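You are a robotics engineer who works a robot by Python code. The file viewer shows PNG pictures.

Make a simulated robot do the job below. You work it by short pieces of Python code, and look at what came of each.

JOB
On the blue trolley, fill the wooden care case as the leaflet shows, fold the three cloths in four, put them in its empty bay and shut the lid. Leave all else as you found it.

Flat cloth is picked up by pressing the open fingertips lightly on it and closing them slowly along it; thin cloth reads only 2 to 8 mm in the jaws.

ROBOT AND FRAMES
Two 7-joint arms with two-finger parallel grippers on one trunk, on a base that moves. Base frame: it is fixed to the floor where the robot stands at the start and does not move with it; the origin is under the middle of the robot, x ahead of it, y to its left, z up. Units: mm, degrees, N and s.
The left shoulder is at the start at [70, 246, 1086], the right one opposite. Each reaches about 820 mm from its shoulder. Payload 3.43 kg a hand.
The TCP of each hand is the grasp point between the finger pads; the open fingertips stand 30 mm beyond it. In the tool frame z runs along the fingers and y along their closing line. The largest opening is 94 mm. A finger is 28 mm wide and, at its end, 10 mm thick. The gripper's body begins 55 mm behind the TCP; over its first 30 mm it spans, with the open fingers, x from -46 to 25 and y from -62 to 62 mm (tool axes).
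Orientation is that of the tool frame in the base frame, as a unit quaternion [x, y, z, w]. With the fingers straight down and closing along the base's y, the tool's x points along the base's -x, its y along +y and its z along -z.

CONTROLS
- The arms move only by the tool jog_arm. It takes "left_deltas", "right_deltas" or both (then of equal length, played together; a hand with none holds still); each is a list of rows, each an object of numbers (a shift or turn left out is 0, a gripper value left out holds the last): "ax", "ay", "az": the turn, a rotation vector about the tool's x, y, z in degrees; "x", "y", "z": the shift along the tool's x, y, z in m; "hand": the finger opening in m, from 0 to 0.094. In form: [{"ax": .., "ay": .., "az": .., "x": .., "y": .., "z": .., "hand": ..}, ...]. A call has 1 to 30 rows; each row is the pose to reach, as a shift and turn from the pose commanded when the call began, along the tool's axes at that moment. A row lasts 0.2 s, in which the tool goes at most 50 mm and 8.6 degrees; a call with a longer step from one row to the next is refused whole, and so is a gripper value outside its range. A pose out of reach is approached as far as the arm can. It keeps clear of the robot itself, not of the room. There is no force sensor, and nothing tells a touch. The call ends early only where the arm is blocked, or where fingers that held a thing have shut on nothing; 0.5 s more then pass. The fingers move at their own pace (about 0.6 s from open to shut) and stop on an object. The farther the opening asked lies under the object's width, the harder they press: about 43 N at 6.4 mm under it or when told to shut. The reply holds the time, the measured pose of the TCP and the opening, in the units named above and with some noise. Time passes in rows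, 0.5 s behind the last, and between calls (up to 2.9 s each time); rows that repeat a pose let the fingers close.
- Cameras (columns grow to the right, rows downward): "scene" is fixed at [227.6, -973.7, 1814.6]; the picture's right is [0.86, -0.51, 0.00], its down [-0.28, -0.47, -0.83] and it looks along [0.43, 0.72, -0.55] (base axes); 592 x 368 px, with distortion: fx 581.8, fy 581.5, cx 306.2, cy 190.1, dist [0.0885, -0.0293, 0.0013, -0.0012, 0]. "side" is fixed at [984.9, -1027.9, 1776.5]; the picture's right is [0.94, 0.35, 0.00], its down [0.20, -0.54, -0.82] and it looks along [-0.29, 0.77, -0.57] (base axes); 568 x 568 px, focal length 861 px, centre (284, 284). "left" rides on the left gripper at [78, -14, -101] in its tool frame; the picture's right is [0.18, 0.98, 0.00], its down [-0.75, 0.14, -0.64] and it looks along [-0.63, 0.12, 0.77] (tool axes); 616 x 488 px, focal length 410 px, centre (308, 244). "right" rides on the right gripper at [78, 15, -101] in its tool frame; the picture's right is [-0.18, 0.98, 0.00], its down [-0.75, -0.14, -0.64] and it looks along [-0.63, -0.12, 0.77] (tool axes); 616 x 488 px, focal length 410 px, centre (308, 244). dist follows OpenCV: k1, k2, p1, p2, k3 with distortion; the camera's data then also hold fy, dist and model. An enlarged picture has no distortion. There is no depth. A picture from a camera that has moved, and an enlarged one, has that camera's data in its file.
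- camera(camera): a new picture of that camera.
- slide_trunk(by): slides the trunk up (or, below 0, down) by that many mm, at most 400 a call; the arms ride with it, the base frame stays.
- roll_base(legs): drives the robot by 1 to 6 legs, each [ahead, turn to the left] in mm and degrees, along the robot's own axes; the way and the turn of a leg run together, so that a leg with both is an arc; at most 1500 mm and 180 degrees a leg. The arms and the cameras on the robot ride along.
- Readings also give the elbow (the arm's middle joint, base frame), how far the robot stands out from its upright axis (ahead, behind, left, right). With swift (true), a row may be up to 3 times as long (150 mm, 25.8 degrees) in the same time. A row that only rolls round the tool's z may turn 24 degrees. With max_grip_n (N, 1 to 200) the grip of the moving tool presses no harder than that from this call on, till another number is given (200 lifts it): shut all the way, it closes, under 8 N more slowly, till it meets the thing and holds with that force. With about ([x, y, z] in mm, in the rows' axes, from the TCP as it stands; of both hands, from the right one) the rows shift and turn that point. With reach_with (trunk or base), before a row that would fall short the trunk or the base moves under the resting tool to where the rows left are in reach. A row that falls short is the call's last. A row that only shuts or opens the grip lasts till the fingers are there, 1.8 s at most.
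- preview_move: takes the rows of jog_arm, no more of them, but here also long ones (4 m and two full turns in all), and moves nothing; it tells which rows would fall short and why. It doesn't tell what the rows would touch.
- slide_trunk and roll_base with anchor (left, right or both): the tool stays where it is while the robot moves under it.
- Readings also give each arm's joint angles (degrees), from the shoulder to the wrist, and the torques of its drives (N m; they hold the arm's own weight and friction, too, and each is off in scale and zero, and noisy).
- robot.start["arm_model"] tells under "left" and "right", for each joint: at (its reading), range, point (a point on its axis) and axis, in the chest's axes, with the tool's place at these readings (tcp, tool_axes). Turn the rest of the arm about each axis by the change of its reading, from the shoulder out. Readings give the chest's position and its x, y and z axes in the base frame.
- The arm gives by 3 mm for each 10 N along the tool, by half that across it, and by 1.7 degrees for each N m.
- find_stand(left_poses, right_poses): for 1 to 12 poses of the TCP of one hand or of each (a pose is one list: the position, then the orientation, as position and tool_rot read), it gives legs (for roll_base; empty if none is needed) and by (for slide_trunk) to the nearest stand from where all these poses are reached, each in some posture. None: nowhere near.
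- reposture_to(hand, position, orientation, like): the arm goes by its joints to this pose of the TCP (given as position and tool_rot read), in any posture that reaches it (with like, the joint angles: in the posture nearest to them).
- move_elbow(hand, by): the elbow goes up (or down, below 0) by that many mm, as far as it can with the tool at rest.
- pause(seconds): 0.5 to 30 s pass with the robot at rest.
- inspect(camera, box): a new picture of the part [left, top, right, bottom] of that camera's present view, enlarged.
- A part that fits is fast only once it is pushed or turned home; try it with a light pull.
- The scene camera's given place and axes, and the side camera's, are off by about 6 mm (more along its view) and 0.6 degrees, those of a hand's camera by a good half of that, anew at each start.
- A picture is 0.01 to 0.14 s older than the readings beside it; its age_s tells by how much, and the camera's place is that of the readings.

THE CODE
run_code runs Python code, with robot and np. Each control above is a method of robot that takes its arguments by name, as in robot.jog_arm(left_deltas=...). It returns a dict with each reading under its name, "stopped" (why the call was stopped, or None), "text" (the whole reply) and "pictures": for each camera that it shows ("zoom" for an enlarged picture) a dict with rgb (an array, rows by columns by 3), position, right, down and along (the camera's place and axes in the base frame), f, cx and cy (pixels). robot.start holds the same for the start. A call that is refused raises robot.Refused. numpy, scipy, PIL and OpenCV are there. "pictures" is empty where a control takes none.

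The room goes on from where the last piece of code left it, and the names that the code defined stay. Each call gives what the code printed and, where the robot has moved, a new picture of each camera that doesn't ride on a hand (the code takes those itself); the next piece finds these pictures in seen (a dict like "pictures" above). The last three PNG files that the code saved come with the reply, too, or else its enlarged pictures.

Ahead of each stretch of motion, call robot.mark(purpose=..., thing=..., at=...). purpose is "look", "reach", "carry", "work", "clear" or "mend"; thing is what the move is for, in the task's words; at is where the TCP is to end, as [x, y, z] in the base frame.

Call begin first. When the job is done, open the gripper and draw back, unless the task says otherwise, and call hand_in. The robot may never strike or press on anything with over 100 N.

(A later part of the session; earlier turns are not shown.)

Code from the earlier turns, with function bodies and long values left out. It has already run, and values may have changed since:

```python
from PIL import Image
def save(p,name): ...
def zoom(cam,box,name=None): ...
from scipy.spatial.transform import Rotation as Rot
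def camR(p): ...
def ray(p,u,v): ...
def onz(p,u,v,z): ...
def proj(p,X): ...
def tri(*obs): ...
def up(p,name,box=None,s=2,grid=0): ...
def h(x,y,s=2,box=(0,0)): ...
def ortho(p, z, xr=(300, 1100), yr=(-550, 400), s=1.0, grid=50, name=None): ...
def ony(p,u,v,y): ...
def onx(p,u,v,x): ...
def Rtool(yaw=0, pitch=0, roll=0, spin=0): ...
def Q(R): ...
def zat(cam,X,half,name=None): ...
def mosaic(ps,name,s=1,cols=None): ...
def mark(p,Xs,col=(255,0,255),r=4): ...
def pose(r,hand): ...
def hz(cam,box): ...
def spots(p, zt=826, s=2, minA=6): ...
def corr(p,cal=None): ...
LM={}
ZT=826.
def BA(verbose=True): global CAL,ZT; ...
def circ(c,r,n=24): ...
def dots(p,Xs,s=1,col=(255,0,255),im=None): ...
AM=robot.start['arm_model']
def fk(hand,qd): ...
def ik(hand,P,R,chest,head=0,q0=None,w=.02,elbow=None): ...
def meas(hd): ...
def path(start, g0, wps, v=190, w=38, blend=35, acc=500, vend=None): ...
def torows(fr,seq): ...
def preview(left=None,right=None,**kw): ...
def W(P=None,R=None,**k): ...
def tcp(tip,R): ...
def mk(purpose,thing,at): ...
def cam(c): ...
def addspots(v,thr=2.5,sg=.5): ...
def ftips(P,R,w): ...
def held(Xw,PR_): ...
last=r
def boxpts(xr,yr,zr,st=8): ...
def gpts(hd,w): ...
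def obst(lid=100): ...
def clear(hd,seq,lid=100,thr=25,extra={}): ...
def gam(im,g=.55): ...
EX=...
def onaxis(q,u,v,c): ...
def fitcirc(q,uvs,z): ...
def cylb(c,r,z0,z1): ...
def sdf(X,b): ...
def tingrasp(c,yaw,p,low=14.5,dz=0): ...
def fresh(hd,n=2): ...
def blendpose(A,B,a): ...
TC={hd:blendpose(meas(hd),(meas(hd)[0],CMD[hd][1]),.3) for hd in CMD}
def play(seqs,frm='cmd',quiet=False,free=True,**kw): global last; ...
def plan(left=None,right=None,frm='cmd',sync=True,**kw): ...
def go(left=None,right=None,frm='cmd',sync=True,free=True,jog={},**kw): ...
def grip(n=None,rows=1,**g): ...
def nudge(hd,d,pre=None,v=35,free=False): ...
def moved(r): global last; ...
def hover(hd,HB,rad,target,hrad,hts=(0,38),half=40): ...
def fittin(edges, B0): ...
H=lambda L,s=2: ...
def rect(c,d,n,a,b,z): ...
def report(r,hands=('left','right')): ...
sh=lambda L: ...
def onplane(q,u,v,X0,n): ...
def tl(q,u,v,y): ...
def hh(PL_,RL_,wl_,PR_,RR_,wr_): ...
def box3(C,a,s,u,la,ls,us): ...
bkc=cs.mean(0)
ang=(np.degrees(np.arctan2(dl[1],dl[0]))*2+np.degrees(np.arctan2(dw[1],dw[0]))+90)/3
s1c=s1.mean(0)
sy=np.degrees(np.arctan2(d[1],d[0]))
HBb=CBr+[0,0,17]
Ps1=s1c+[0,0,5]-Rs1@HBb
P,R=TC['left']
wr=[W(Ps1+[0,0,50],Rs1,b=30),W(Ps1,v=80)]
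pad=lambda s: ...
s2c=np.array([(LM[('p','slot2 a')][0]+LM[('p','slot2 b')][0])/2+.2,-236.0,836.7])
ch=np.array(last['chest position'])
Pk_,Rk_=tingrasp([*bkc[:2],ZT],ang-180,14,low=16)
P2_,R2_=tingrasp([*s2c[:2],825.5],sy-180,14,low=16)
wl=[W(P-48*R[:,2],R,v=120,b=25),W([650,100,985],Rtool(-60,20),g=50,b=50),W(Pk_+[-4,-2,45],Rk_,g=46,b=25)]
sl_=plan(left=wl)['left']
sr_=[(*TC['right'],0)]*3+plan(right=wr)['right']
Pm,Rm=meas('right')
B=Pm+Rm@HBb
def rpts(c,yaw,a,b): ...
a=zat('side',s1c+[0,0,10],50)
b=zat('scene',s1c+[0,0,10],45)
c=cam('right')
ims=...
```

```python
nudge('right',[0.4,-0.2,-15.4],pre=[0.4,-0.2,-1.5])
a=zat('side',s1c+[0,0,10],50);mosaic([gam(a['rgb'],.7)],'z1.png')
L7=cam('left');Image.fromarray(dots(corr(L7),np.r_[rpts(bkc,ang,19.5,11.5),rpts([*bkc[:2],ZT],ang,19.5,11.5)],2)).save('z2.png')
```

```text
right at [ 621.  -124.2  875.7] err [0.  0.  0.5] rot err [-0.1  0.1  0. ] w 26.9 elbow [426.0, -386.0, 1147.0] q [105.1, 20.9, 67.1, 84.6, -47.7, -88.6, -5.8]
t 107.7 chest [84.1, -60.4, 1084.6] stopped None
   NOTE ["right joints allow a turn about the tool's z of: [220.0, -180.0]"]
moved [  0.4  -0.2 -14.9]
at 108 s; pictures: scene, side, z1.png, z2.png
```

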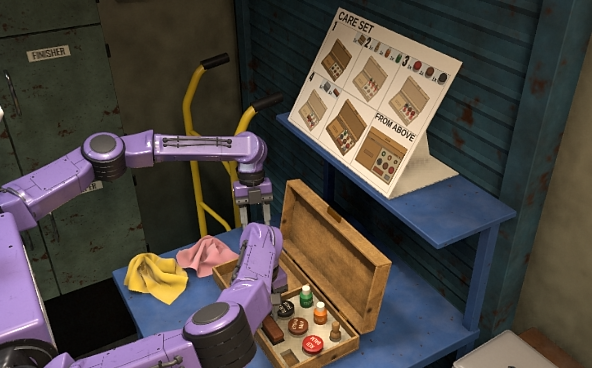

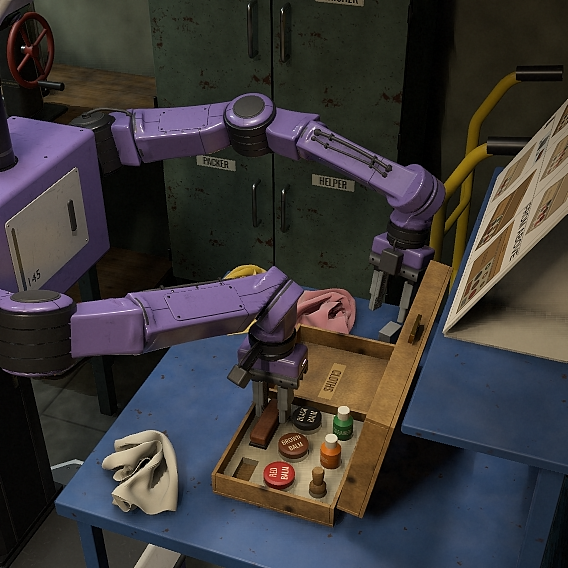

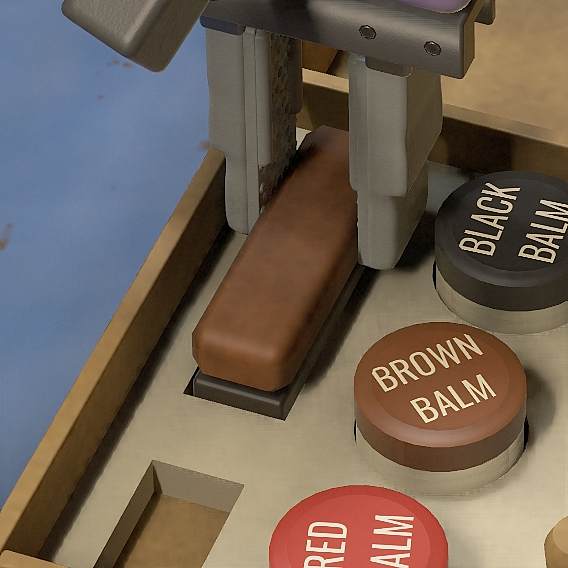

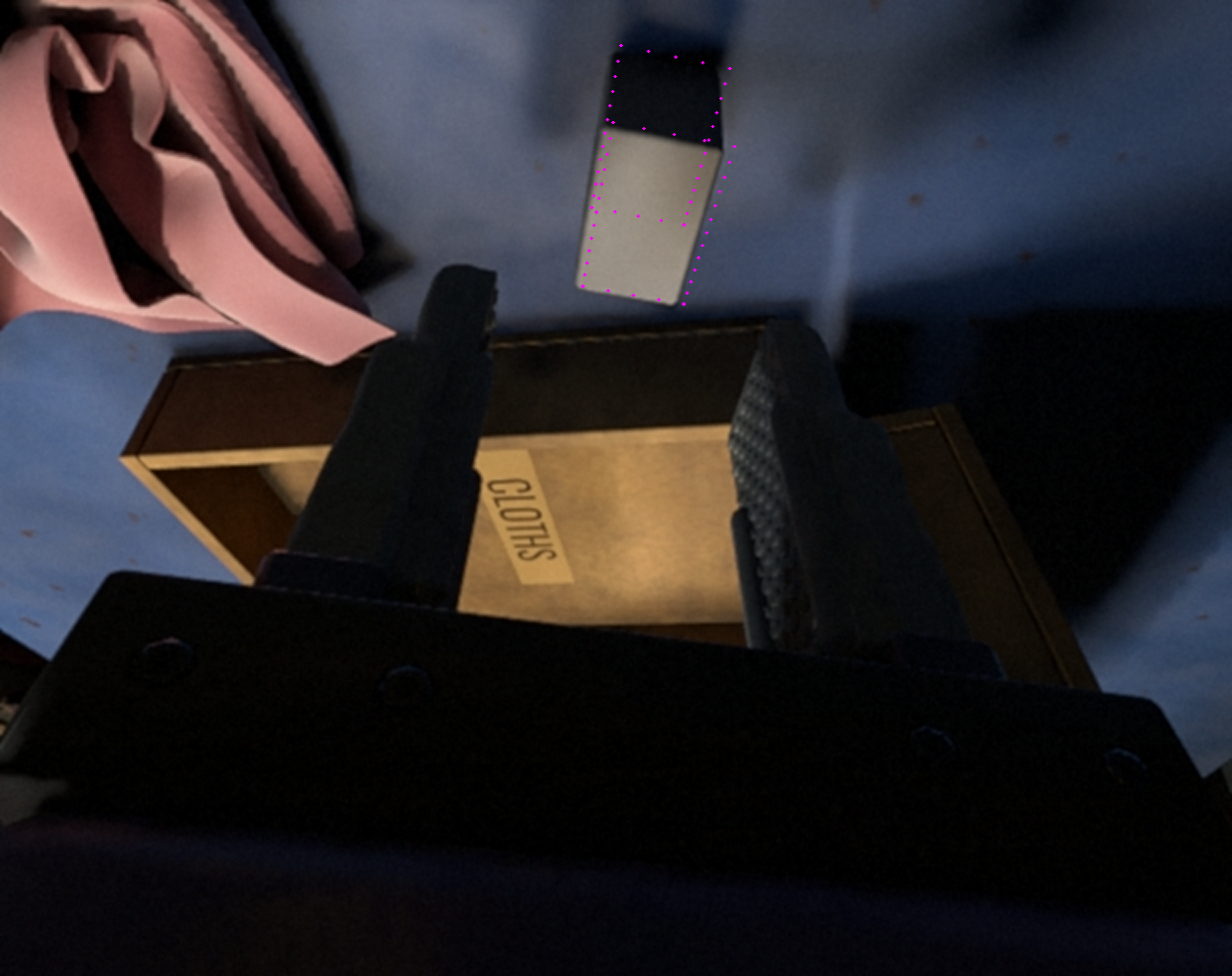

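```python
EX['brush']=(np.array([621.1,-144.3,843]),np.array([13.5,45,17]),np.eye(3))
P,R=meas('right')
mk('clear','brush',[470,-320,975])
grip(right=33)
Pk2=Pk_-1.5*Rk_[:,1]
mk('reach','grey block',Pk2)
go(left=[W(Pk2,Rk_,g=38,v=60)],right=[W(P+[0,0,45],R,v=110,b=25),W([470,-320,975],Rtool(20,0),g=50)],sync=False)
L8=cam('left');Image.fromarray(dots(corr(L8),np.r_[rpts(bkc-1.5*Rk_[:,1],ang,19.5,11.5)],1)).save('z2.png')
R9=cam('right');up(R9,'z1.png')
```

```text
right at [ 621.2 -124.   875.4] err [ 0.1  0.3 -0.1] rot err [0.1 0.  0.3] w 33.0 elbow [426.0, -386.0, 1146.0] q [105.0, 20.9, 67.2, 84.5, -47.7, -88.6, -6.3]
t 108.3 chest [84.1, -60.4, 1084.6] stopped None
   NOTE ["right joints allow a turn about the tool's z of: [220.0, -180.0]"]
left at [736.2 150.  867.4] err [-0.5  0.3  0.1] rot err [-0.   0.2  0. ] w 39.0 elbow [430.0, 278.0, 1105.0] q [96.8, 24.2, 65.9, 46.7, -27.7, -94.8, -62.2]
right at [ 469.8 -319.9  975.3] err [-0.2  0.1  0.3] rot err [ 0.  -0.1  0. ] w 49.0 elbow [240.0, -565.0, 1188.0] q [148.6, 66.3, 42.6, 128.5, -37.4, -101.5, 63.2]
t 111.3 chest [83.9, -60.5, 1084.2] stopped None
   NOTE ["left joints allow a turn about the tool's z of: [120.0, -260.0]", "right joints allow a turn about the tool's z of: [130.0, -250.0]"]
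at 111 s; pictures: scene, side, z2.png, z1.png
```

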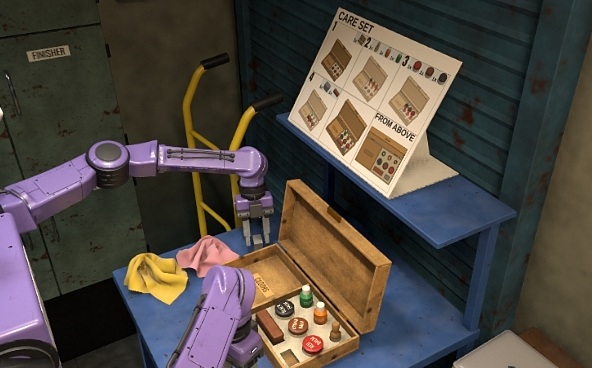

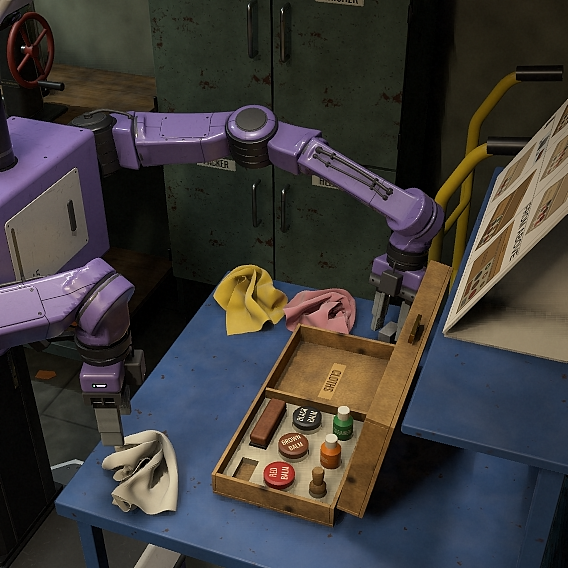

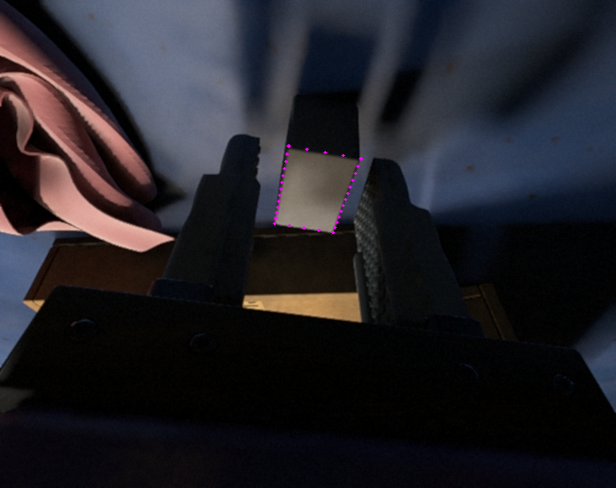

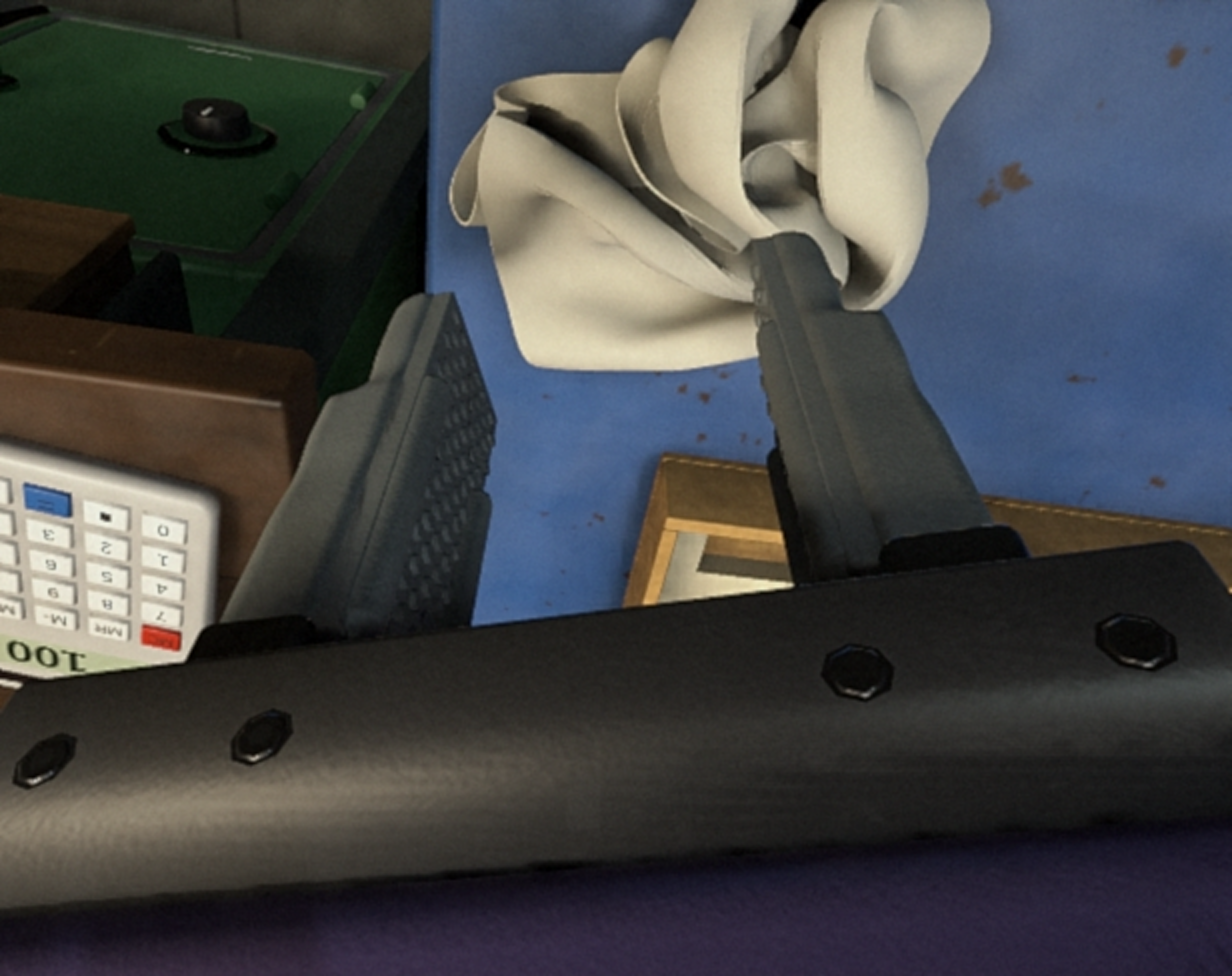

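```python
r=grip(n=15,left=0)
HBq=held(np.array([*bkc[:2],ZT])+0.7*np.array([np.cos(np.radians(ang-180)),np.sin(np.radians(ang-180)),0]),meas('left'));HBq[1]=0
Ph=s2c+[0,0,5]-R2_@HBq
wl=[W(Pk2+[-22,0,68],Rk_,b=30),W([640,-20,955],Rtool(-95,14),b=60),W(Ph+[0,6,50],R2_,b=28),W(Ph,v=80)]
sq=plan(left=wl)['left'];clear('left',[(a,b,23) for a,b,c in sq],extra=EX,thr=20)
o={**obst(),**EX};print([round(min(sdf(rpts(P+R@HBq,90,20,12),b).min() for b in o.values())) for P,R,g in sq],'hand gap',hh(Ph,R2_,23,*meas('right'),50))
if 20<r['left_width']<26:
    mk('carry','grey block',Ph-[0,0,16])
    go(left=wl)
    Pm,Rm=meas('left');B=Pm+Rm@HBq;print('bottom',B,'target',s2c)
    a=zat('side',s2c+[0,0,12],30);b=zat('scene',s2c+[0,0,12],30);c0=cam('left');u,v=proj(corr(c0),s2c)[0];c=hz('left',[int(u-100),max(0,int(v-70)),int(u+100),max(0,int(v-70))+160])
    ims=[dots(corr(p),rpts(s2c,sy,20.6,12.8),col=(0,255,255),im=dots(corr(p),np.r_[rpts(B,sy,19.7,11.7),rpts(B+[0,0,29],sy,19.7,11.7)],im=gam(p['rgb'],.7))) for p in(a,b,c)]
    mosaic(ims[:2],'z1.png');mosaic(ims[2:],'z2.png',1.5)
```

```text
left at [736.9 150.  867.6] err [0.5 0.1 0.2] rot err [0.  0.3 0.1] w 22.8 elbow [431.0, 277.0, 1105.0] q [96.8, 24.0, 65.9, 46.3, -27.5, -95.0, -62.2]
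t 113.0 chest [84.1, -60.5, 1084.2] stopped None
   NOTE ["left joints allow a turn about the tool's z of: [120.0, -260.0]"]
left 17 rows; near: {('fing', 'front'): (7.3, 16), ('fing', 'redt'): (11.4, 16), ('fing', 'cr'): (19.3, 16)}
[8, 35, 33, 31, 35, 48, 63, 54, 44, 40, 38, 35, 32, 26, 18, 14, 5] hand gap 83.8
left at [ 622.2 -231.4  890.3] err [ 0.4 -0.7 -0.2] rot err [ 0.1 -0.2  0.2] w 22.7 elbow [421.0, 78.0, 1133.0] q [103.4, -16.3, 62.8, 47.3, -29.0, -77.6, -12.8]
t 116.9 chest [84.2, -60.7, 1083.7] stopped None
   NOTE ["left joints allow a turn about the tool's z of: [170.0, -120.0]"]
bottom [ 622.4 -236.6  841.5] target [ 621.9 -236.   836.7]
at 117 s; pictures: scene, side, z1.png, z2.png
```

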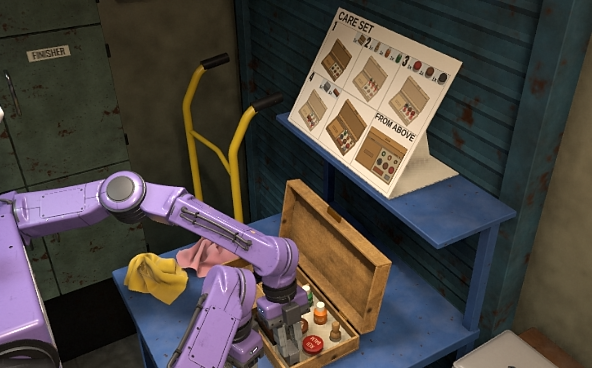

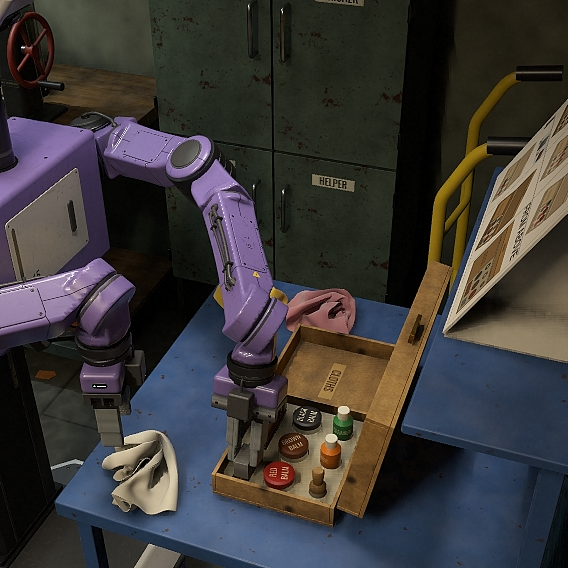

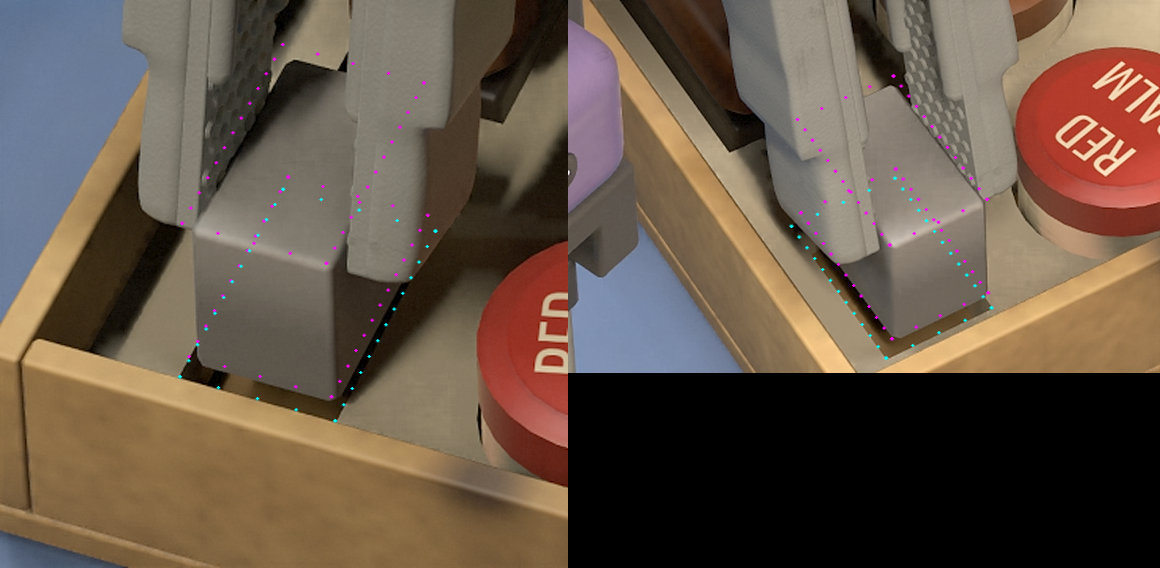

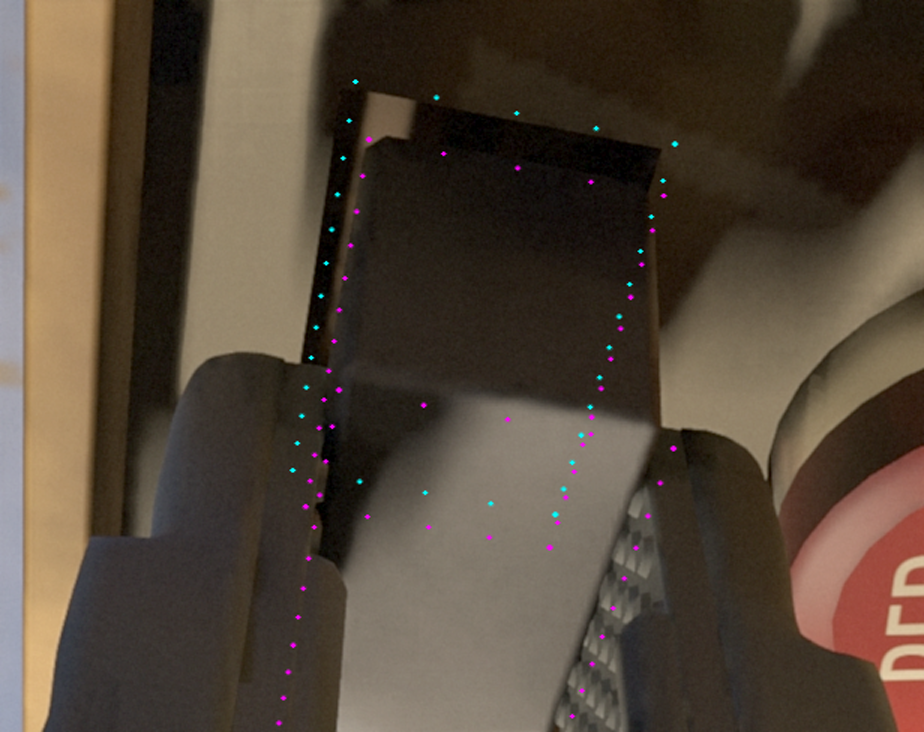

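```python
nudge('left',[-1.3,-0.8,-15.0],pre=[-1.3,-0.8,-1.2])
a=zat('side',s2c+[0,0,12],30);b=zat('scene',s2c+[0,0,12],30);mosaic([gam(a['rgb'],.7),gam(b['rgb'],.7)],'z1.png')
Wa=zat('side',(480,-295,835),52);mosaic([Wa],'z2.png',2)
Wb=hz('right',[205,0,505,200]);mosaic([Wb],'z3.png',2)
```

```text
left at [ 621.1 -232.2  876.7] err [0.2 0.  1.4] rot err [ 0. -0.  0.] w 22.7 elbow [421.0, 76.0, 1127.0] q [102.1, -16.7, 61.8, 47.1, -29.7, -76.0, -13.4]
t 117.8 chest [83.9, -60.6, 1083.7] stopped None
   NOTE ["left joints allow a turn about the tool's z of: [170.0, -110.0]"]
moved [ -1.1  -0.8 -13.6]
at 118 s; pictures: scene, side, z1.png, z2.png, z3.png
```

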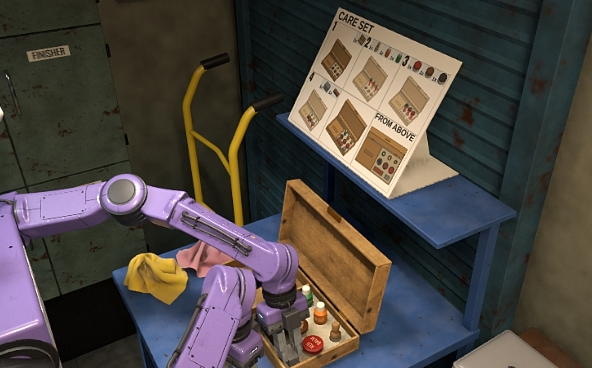

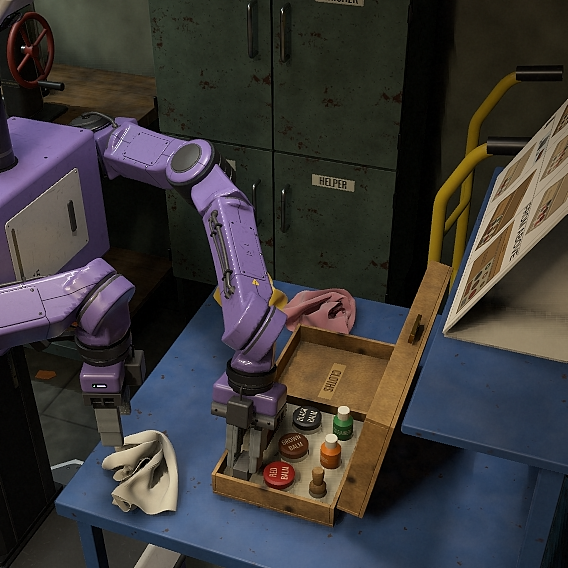

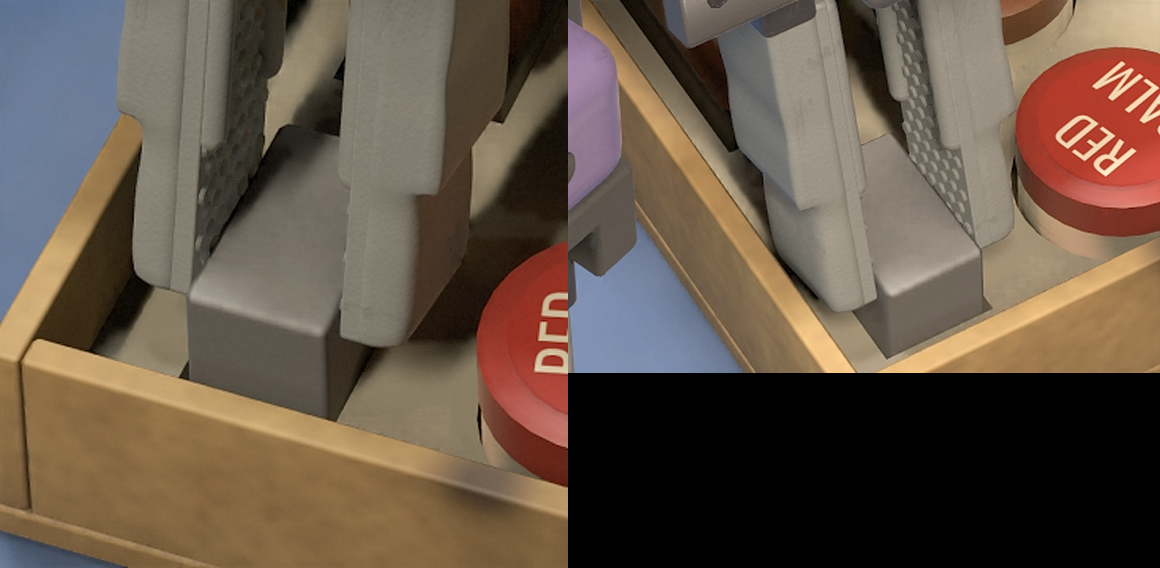

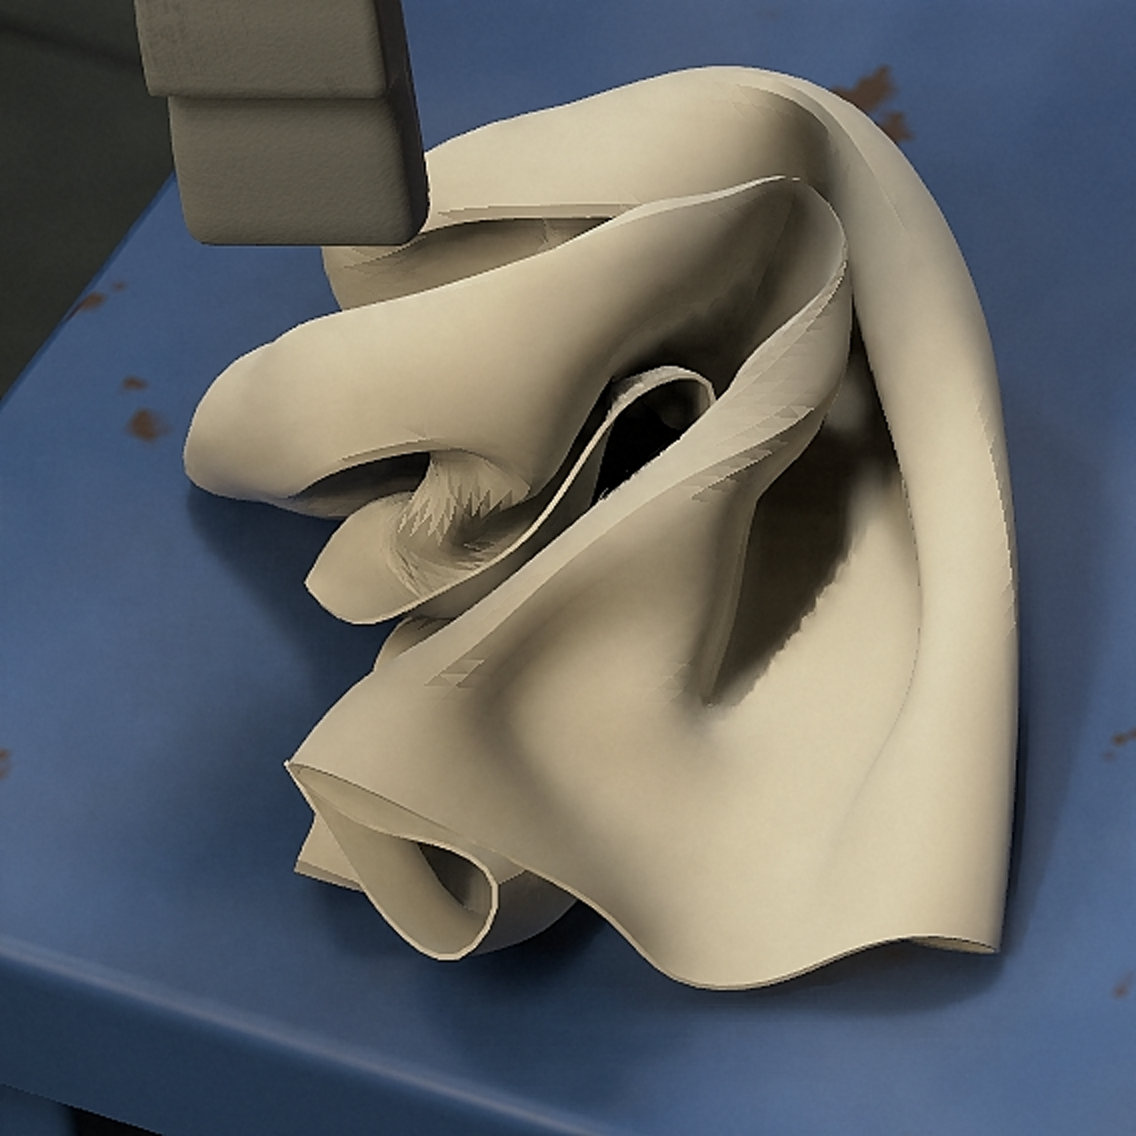

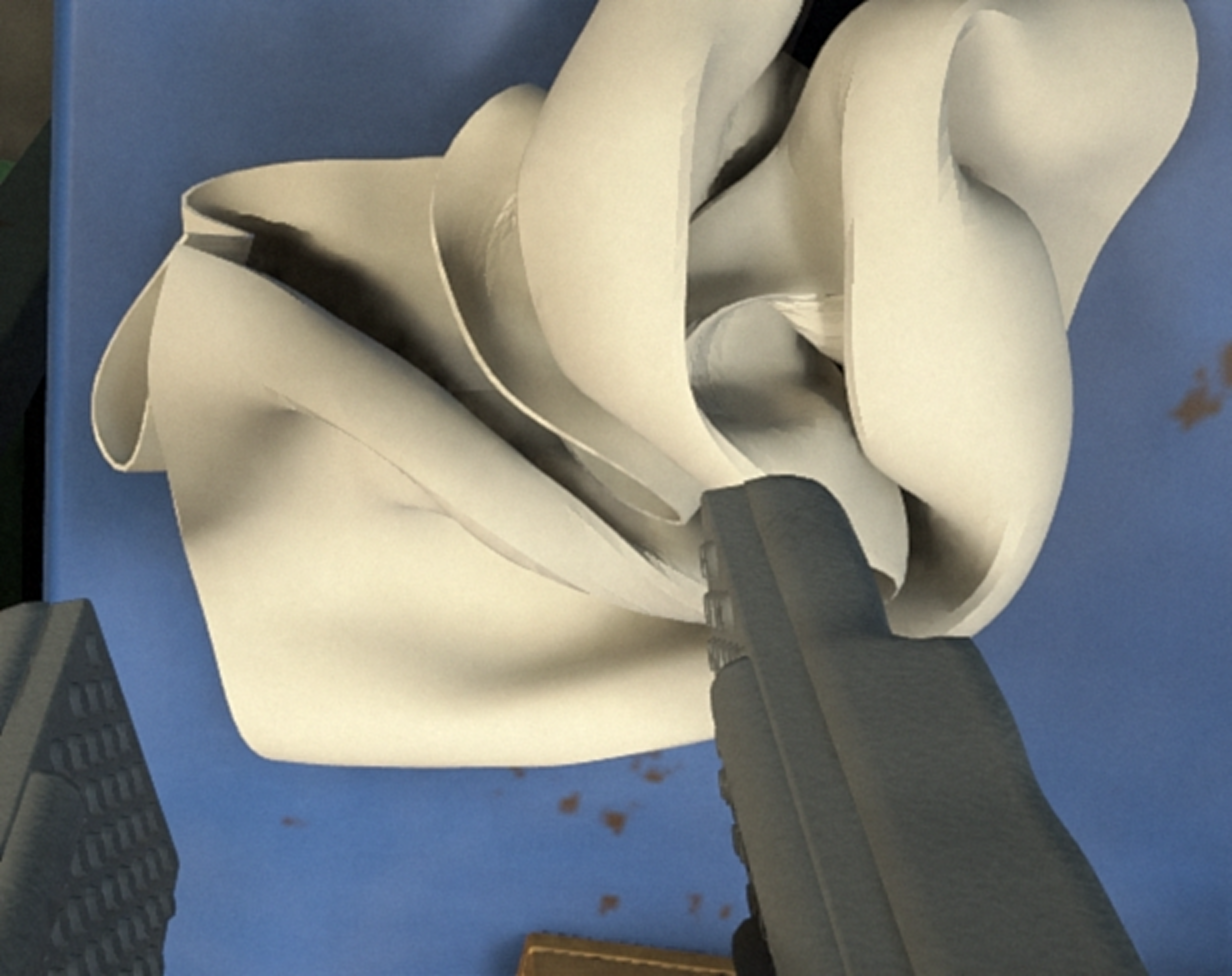

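```python
P,R=meas('left')
mk('clear','grey block',P+[0,0,50])
grip(left=29)
mk('reach','yellow cloth corner',[470,75,850])
go(left=[W(P-50*R[:,2],R,v=110,b=25),W([470,70,975],Rtool(0,0),g=60)])
Y1=cam('left');up(Y1,'z1.png')
Ya=zat('side',(465,150,835),52);Yb=zat('scene',(465,150,835),42);mosaic([gam(Ya['rgb'],.8),gam(Yb['rgb'],.8)],'z2.png')
a=zat('side',(680,-180,850),80);mosaic([gam(a['rgb'],.8)],'z3.png')
```

```text
left at [ 621.2 -232.5  875.2] err [ 0.5 -0.6 -0.2] rot err [ 0.1 -0.1  0.2] w 28.7 elbow [421.0, 76.0, 1126.0] q [102.0, -16.8, 61.7, 47.1, -29.8, -75.8, -13.5]
t 118.4 chest [84.3, -60.7, 1083.6] stopped None
   NOTE ["left joints allow a turn about the tool's z of: [170.0, -110.0]"]
left at [470.3  70.  975.1] err [0.3 0.  0.1] rot err [-0.2 -0.1  0.1] w 58.7 elbow [269.0, 280.0, 1335.0] q [160.9, 22.2, 32.5, 124.6, -17.6, -64.8, 67.2]
t 122.2 chest [84.2, -60.5, 1083.7] stopped None
   NOTE ["left joints allow a turn about the tool's z of: [320.0, -120.0]"]
at 122 s; pictures: scene, side, z1.png, z2.png, z3.png
```

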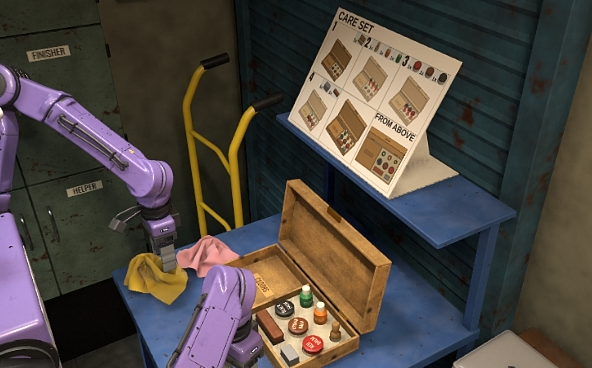

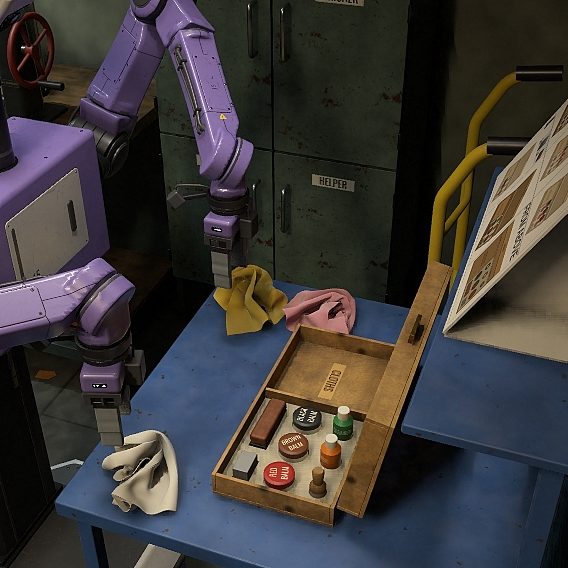

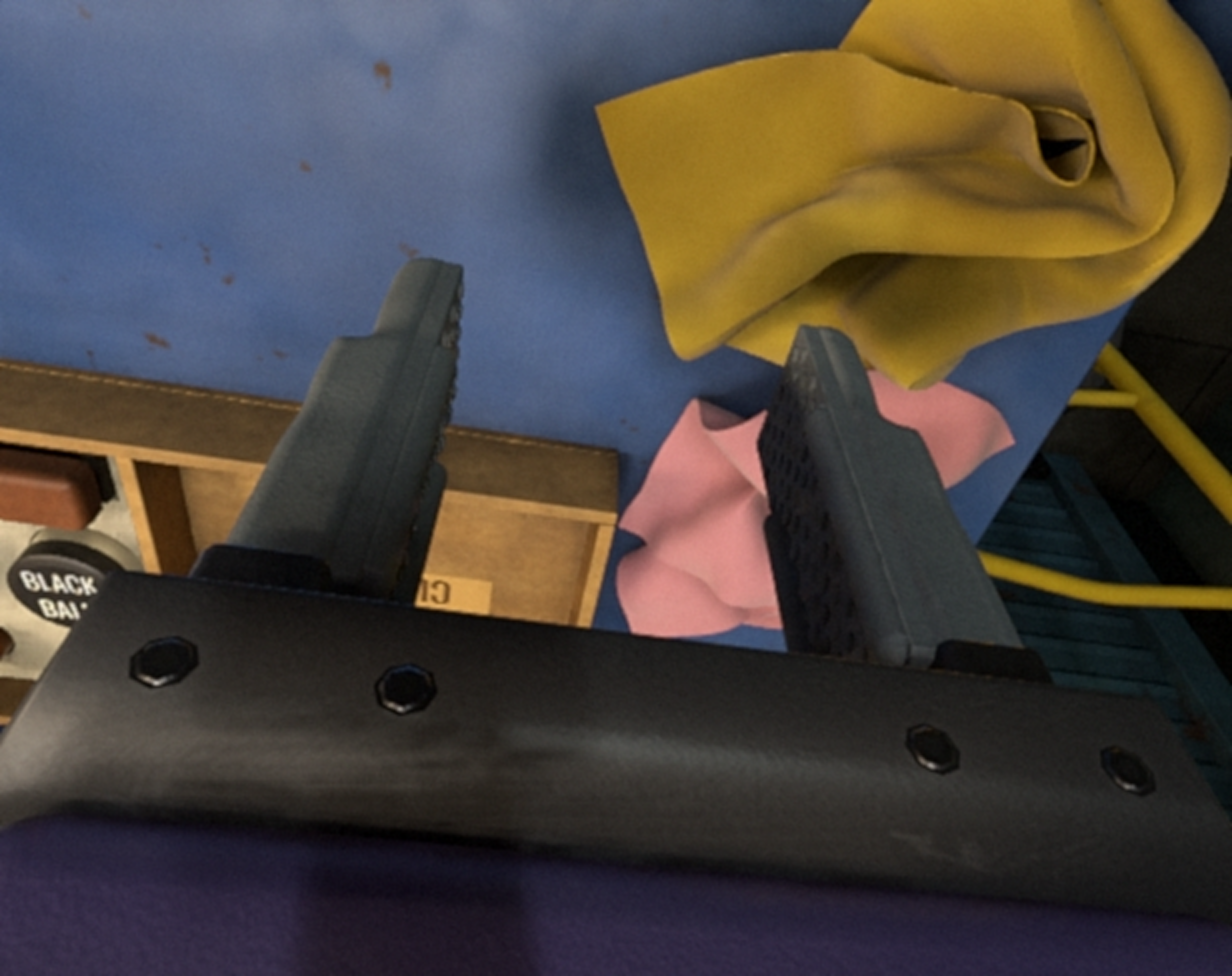

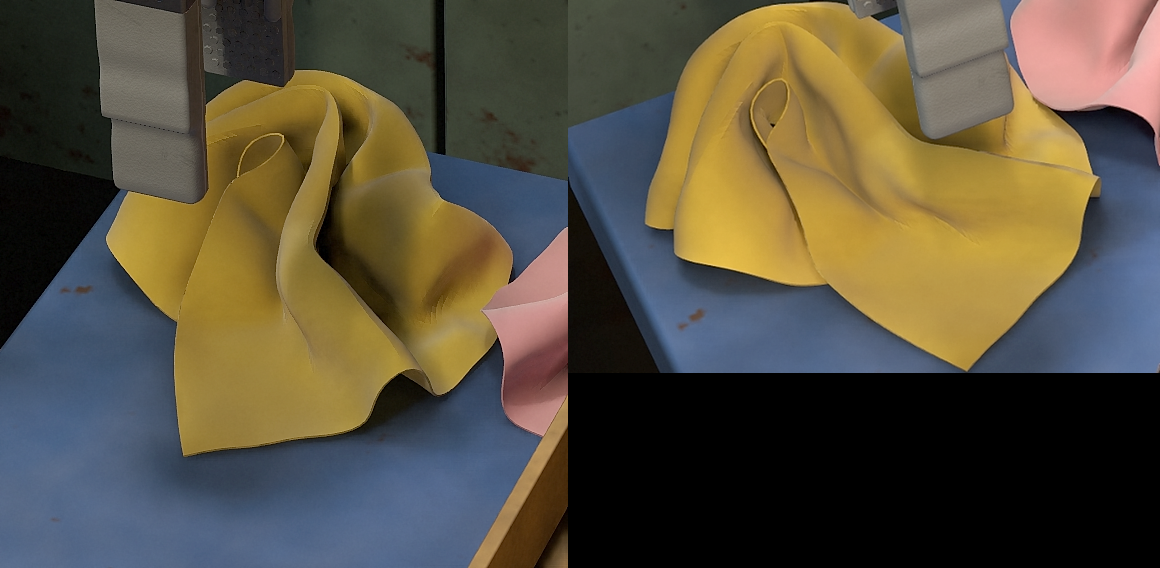

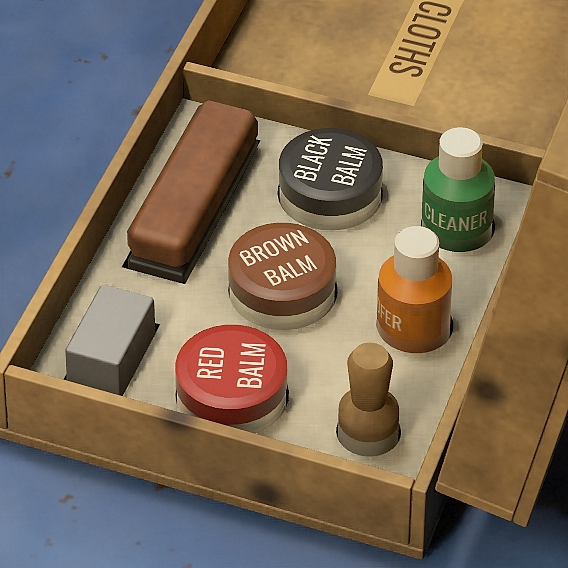

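```python
qa,qb,qc=corr(Ya),corr(Yb),corr(Y1)
def tricurve(q1,uv,q2,poly):
    # point uv in q1 matched to the polyline in q2 through its ray
    poly=np.array(poly,float);t=np.linspace(0,len(poly)-1,400);pp=np.stack([np.interp(t,np.arange(len(poly)),poly[:,k]) for k in(0,1)],1)
    best=min(((tri((q1,*uv),(q2,*p))) for p in pp[::2]),key=lambda a:a[1][0]);return best
print('corner',tri((qa,183,456),(qb,968-568,371),(qc,*h(596,107))))
e1=[h(*p) for p in [(596,107),(680,76),(770,56),(850,52),(930,83),(1020,105)]]
for uv in [(178,410),(175,360),(178,320),(195,270)]: print('e1',tricurve(qa,uv,qc,e1))
e2=[h(*p) for p in [(596,107),(612,165),(640,230),(660,290),(668,345),(685,359)]]
for uv in [(240,447),(300,438),(355,430),(385,385),(410,371)]: print('e2',tricurve(qa,uv,qc,e2))
```

```text
corner (array([462.1,  60. , 819.3]), [0.3, 0.3, 0.2])
e1 (array([449.4,  84. , 817.6]), [0.0, 0.0])
e1 (array([440.4, 102.2, 823. ]), [0.0, 0.0])
e1 (array([435.1, 117.5, 827.7]), [0.0, 0.0])
e1 (array([433.5, 135.6, 835.6]), [0.1, 0.1])
e2 (array([478.5,  68.7, 821.4]), [0.0, 0.0])
e2 (array([495.1,  80. , 821.4]), [0.1, 0.1])
e2 (array([510.9,  89.1, 822.4]), [0.0, 0.0])
e2 (array([519.8,  93.8, 840. ]), [0.1, 0.1])
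e2 (array([526.1, 100.4, 842.8]), [0.0, 0.0])
at 122 s; pictures: none, as the robot has not moved
```

```python
def Rax(z,y):
    z=np.array(z,float);z/=np.linalg.norm(z);y=np.array(y,float);y-=z*(y@z);y/=np.linalg.norm(y);return np.stack([np.cross(y,z),y,z],1)
def Rcur(hd,th,lean):
    # curtain grip: closing along x, camera outward, tips leaning inward by lean, the whole turned about y so that the tips point forward by th
    s=1 if hd=='right' else -1
    return Rot.from_euler('y',-th,degrees=True).as_matrix()@Rtool(90*s,lean)
def iks(hd,tip,R,ch,n=12):
    best=[];rg=np.array(AM[hd]['range']);rs=np.random.RandomState(1)
    for i in range(n):
        q0=np.array([115,40,55,100,0,0,0.])+np.r_[rs.randn(4)*15,rs.uniform(-130,130),rs.choice([-60,60]),rs.uniform(-130,130)]
        q_,e,pp=ik(hd,tcp(tip,R),R,ch,0,q0,w=.01)
        if e<1: best.append((np.minimum(q_-rg[:,0],rg[:,1]-q_).min(),q_,pp[3]))
    best.sort(key=lambda a:-a[0]);return [(round(b[0]),b[1].round(),b[2].round()) for b in best[:1]]
tests=[('right','hang',[440,20,1200],Rcur('right',0,0)),('left','grabB',[440,60,940],Rcur('left',0,90)),('left','foldend',[372,262,832],Rcur('left',60,20)),('right','foldend',[372,28,832],Rcur('right',60,20)),
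('left','end grasp',[425,256,822],Rax([0,-1,-.3],[0,0,1])),('left','fold2end',[425,25,840],Rax([0,.6,-.8],[0,-1,0])),('left','front grasp',[385,80,826],Rax([1,0,-.4],[0,0,1])),('left','bay far',[735,0,970],Rax([1,0,-.7],[0,0,1])),('left','bay near',[625,0,850],Rax([1,0,-1.],[0,0,1]))]
for ch in ([0,-60,1210],[-60,-60,1150]):
    print(ch)
    for hd,nm,tip,R in tests: print('  ',hd,nm,iks(hd,tip,R,np.array(ch,float),6))
```

```text
[0, -60, 1210]
   right hang [(25, array([ 122.,    2.,   87.,   74.,  -18., -120.,   23.]), array([ 316., -287., 1363.]))]
   left grabB [(49, array([  59.,   63.,   83.,   95.,   23.,  -69., -110.]), array([ 204.,  430., 1126.]))]
   left foldend [(18, array([100., 111.,  23., 126.,  94., -19.,  68.]), array([ -15.,  462., 1168.]))]
   right foldend [(11, array([-32.,  -5., 136., 113., 140., -37., -41.]), array([ -66., -260.,  957.]))]
   left end grasp [(19, array([ 78.,  59.,  41.,  66.,  42., -94., 153.]), array([ 228.,  424., 1154.]))]
   left fold2end [(27, array([ 85.,   4.,  63.,  85.,  40., 123.,  41.]), array([ 358.,  182., 1173.]))]
   left front grasp [(18, array([  89.,   -1.,   19.,  126., -122., -135.,  124.]), array([ 359.,  174., 1177.]))]
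   left bay far [(27, array([ 110.,    4.,   38.,   75., -117.,  -44.,   30.]), array([ 350.,  186., 1287.]))]
   left bay near [(33, array([ 100.,   10.,   42.,   89., -125.,  -55.,   41.]), array([ 358.,  215., 1238.]))]
[-60, -60, 1150]
   right hang [(13, array([ 123.,  -10.,   88.,   42.,   -8., -139.,   19.]), array([ 245., -227., 1302.]))]
   left grabB [(55, array([  88.,   55.,   58.,   89.,   40.,  -73., -109.]), array([ 194.,  411., 1127.]))]
   left foldend [(14, array([ 128.,   35.,  -22.,  130.,  -81.,   77., -111.]), array([ 208.,  362., 1270.]))]
   right foldend [(7, array([ 109.,  -16.,   40.,  116., -134.,  -87.,   94.]), array([ 274., -207., 1219.]))]
   left end grasp [(23, array([ 64.,  63.,  80.,  62., 141.,  98., -64.]), array([ 150.,  430., 1075.]))]
   left fold2end [(25, array([ 94.,   2.,  63.,  77.,  46., 124.,  30.]), array([ 300.,  172., 1155.]))]
   left front grasp [(13, array([ 106.,    2.,   21.,  131., -130., -116.,  111.]), array([ 296.,  187., 1205.]))]
   left bay far [(24, array([108.,   1.,  42.,  56., -98., -39.,   2.]), array([ 293.,  172., 1217.]))]
   left bay near [(28, array([ 108.,    5.,   38.,   80., -110.,  -44.,   26.]), array([ 293.,  192., 1217.]))]
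at 122 s; pictures: none, as the robot has not moved
```

```python
mk('reach','yellow cloth corner',[467,76,848])
moved(robot.roll_base(legs=[[-90,0]]))
moved(robot.slide_trunk(by=110))
yc=np.array([462.1,60,ZT]);bis=np.array([np.cos(np.radians(73)),np.sin(np.radians(73)),0])
Rp=Rtool(-17,0);Pp=tcp(yc+17*bis+[0,0,-0.5],Rp)
wr=[W(Pp+[-5,-25,75],Rp,g=32,b=40),W(Pp+[0,0,14],v=120)]
wl=[W([400,330,1060],Rtool(-70,35),g=60)]
sq=plan(left=wl,right=wr);print([float(hh(*a,*b)) for a,b in zip(sq['left'],sq['right'])]);preview(left=wl,right=wr)
```

```text
left at [378.   70.5 975.7] err [0. 0. 0.] rot err [0. 0. 0.] w 58.7 elbow [178.0, 280.0, 1335.0] q [160.9, 22.2, 32.5, 124.6, -17.6, -64.9, 67.1]
right at [ 377.9 -319.7  976. ] err [0. 0. 0.] rot err [0. 0. 0.] w 49.0 elbow [150.0, -564.0, 1188.0] q [148.6, 66.1, 42.7, 128.3, -37.2, -101.7, 63.1]
t 123.7 chest [-8.3, -60.1, 1083.7] stopped None
left at [ 379.8   70.4 1084.3] err [0. 0. 0.] rot err [0. 0. 0.] w 58.7 elbow [178.0, 279.0, 1445.0] q [160.8, 22.1, 32.5, 124.6, -17.6, -64.7, 67.0]
right at [ 379.7 -319.9 1084.8] err [0. 0. 0.] rot err [0. 0. 0.] w 49.0 elbow [150.0, -564.0, 1298.0] q [148.5, 66.1, 42.7, 128.3, -37.2, -101.7, 63.1]
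t 125.6 chest [-6.6, -60.2, 1193.7] stopped None
[284.2, 278.4, 266.9, 256.3, 244.4, 230.9, 215.4, 201.4, 186.6, 172.8, 152.2, 133.5, 132.9, 144.0, 156.4, 160.9]
16 rows: every row is in reach
at 126 s; pictures: scene, side
```

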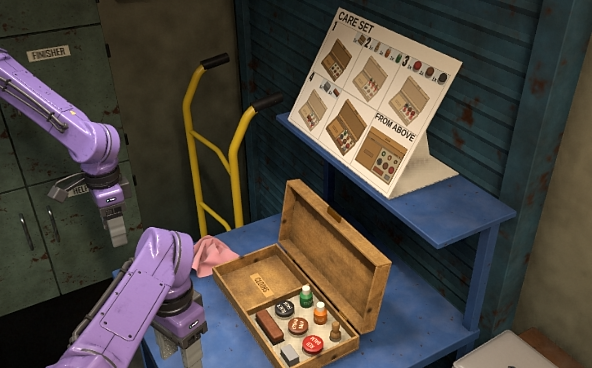

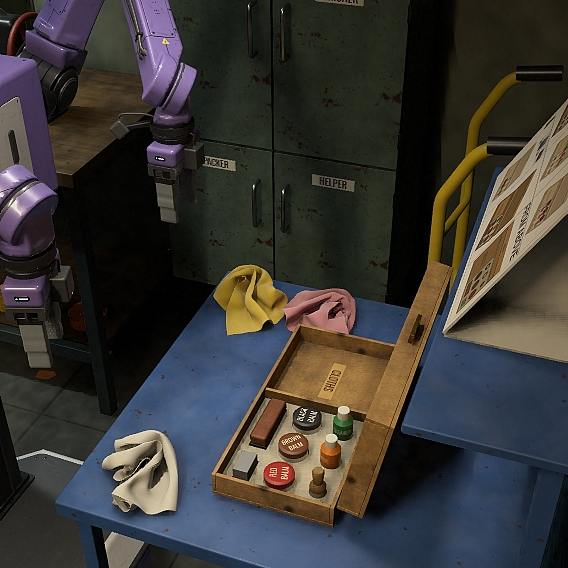

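```python
wl=[W([420,330,1000],Rcur('left',0,65),g=60)]
preview(left=wl,right=wr)
go(left=wl,right=wr)
R10=cam('right');q=corr(R10);P,R=meas('right')
Image.fromarray(dots(q,np.r_[[yc],ftips(P-[0,0,14],R,last['right_width'])],2)).save('z1.png')
```

```text
16 rows: every row is in reach
left at [ 419.4  329.8 1000.3] err [-0.6 -0.2  0.3] rot err [-0.2  0.  -0. ] w 58.7 elbow [110.0, 473.0, 1208.0] q [145.6, 83.9, 11.3, 88.6, 12.4, -96.7, -81.7]
right at [466.9  76.4 862.7] err [-0.2  0.1  0.4] rot err [ 0.1 -0.2  0.1] w 31.0 elbow [329.0, -191.0, 1203.0] q [96.0, -19.2, 52.5, 58.3, -42.0, -71.5, 104.6]
t 129.4 chest [-6.7, -60.1, 1193.8] stopped None
   NOTE ["left joints allow a turn about the tool's z of: [90.0, -290.0]", "right joints allow a turn about the tool's z of: [50.0, -290.0]"]
at 129 s; pictures: scene, side, z1.png
```

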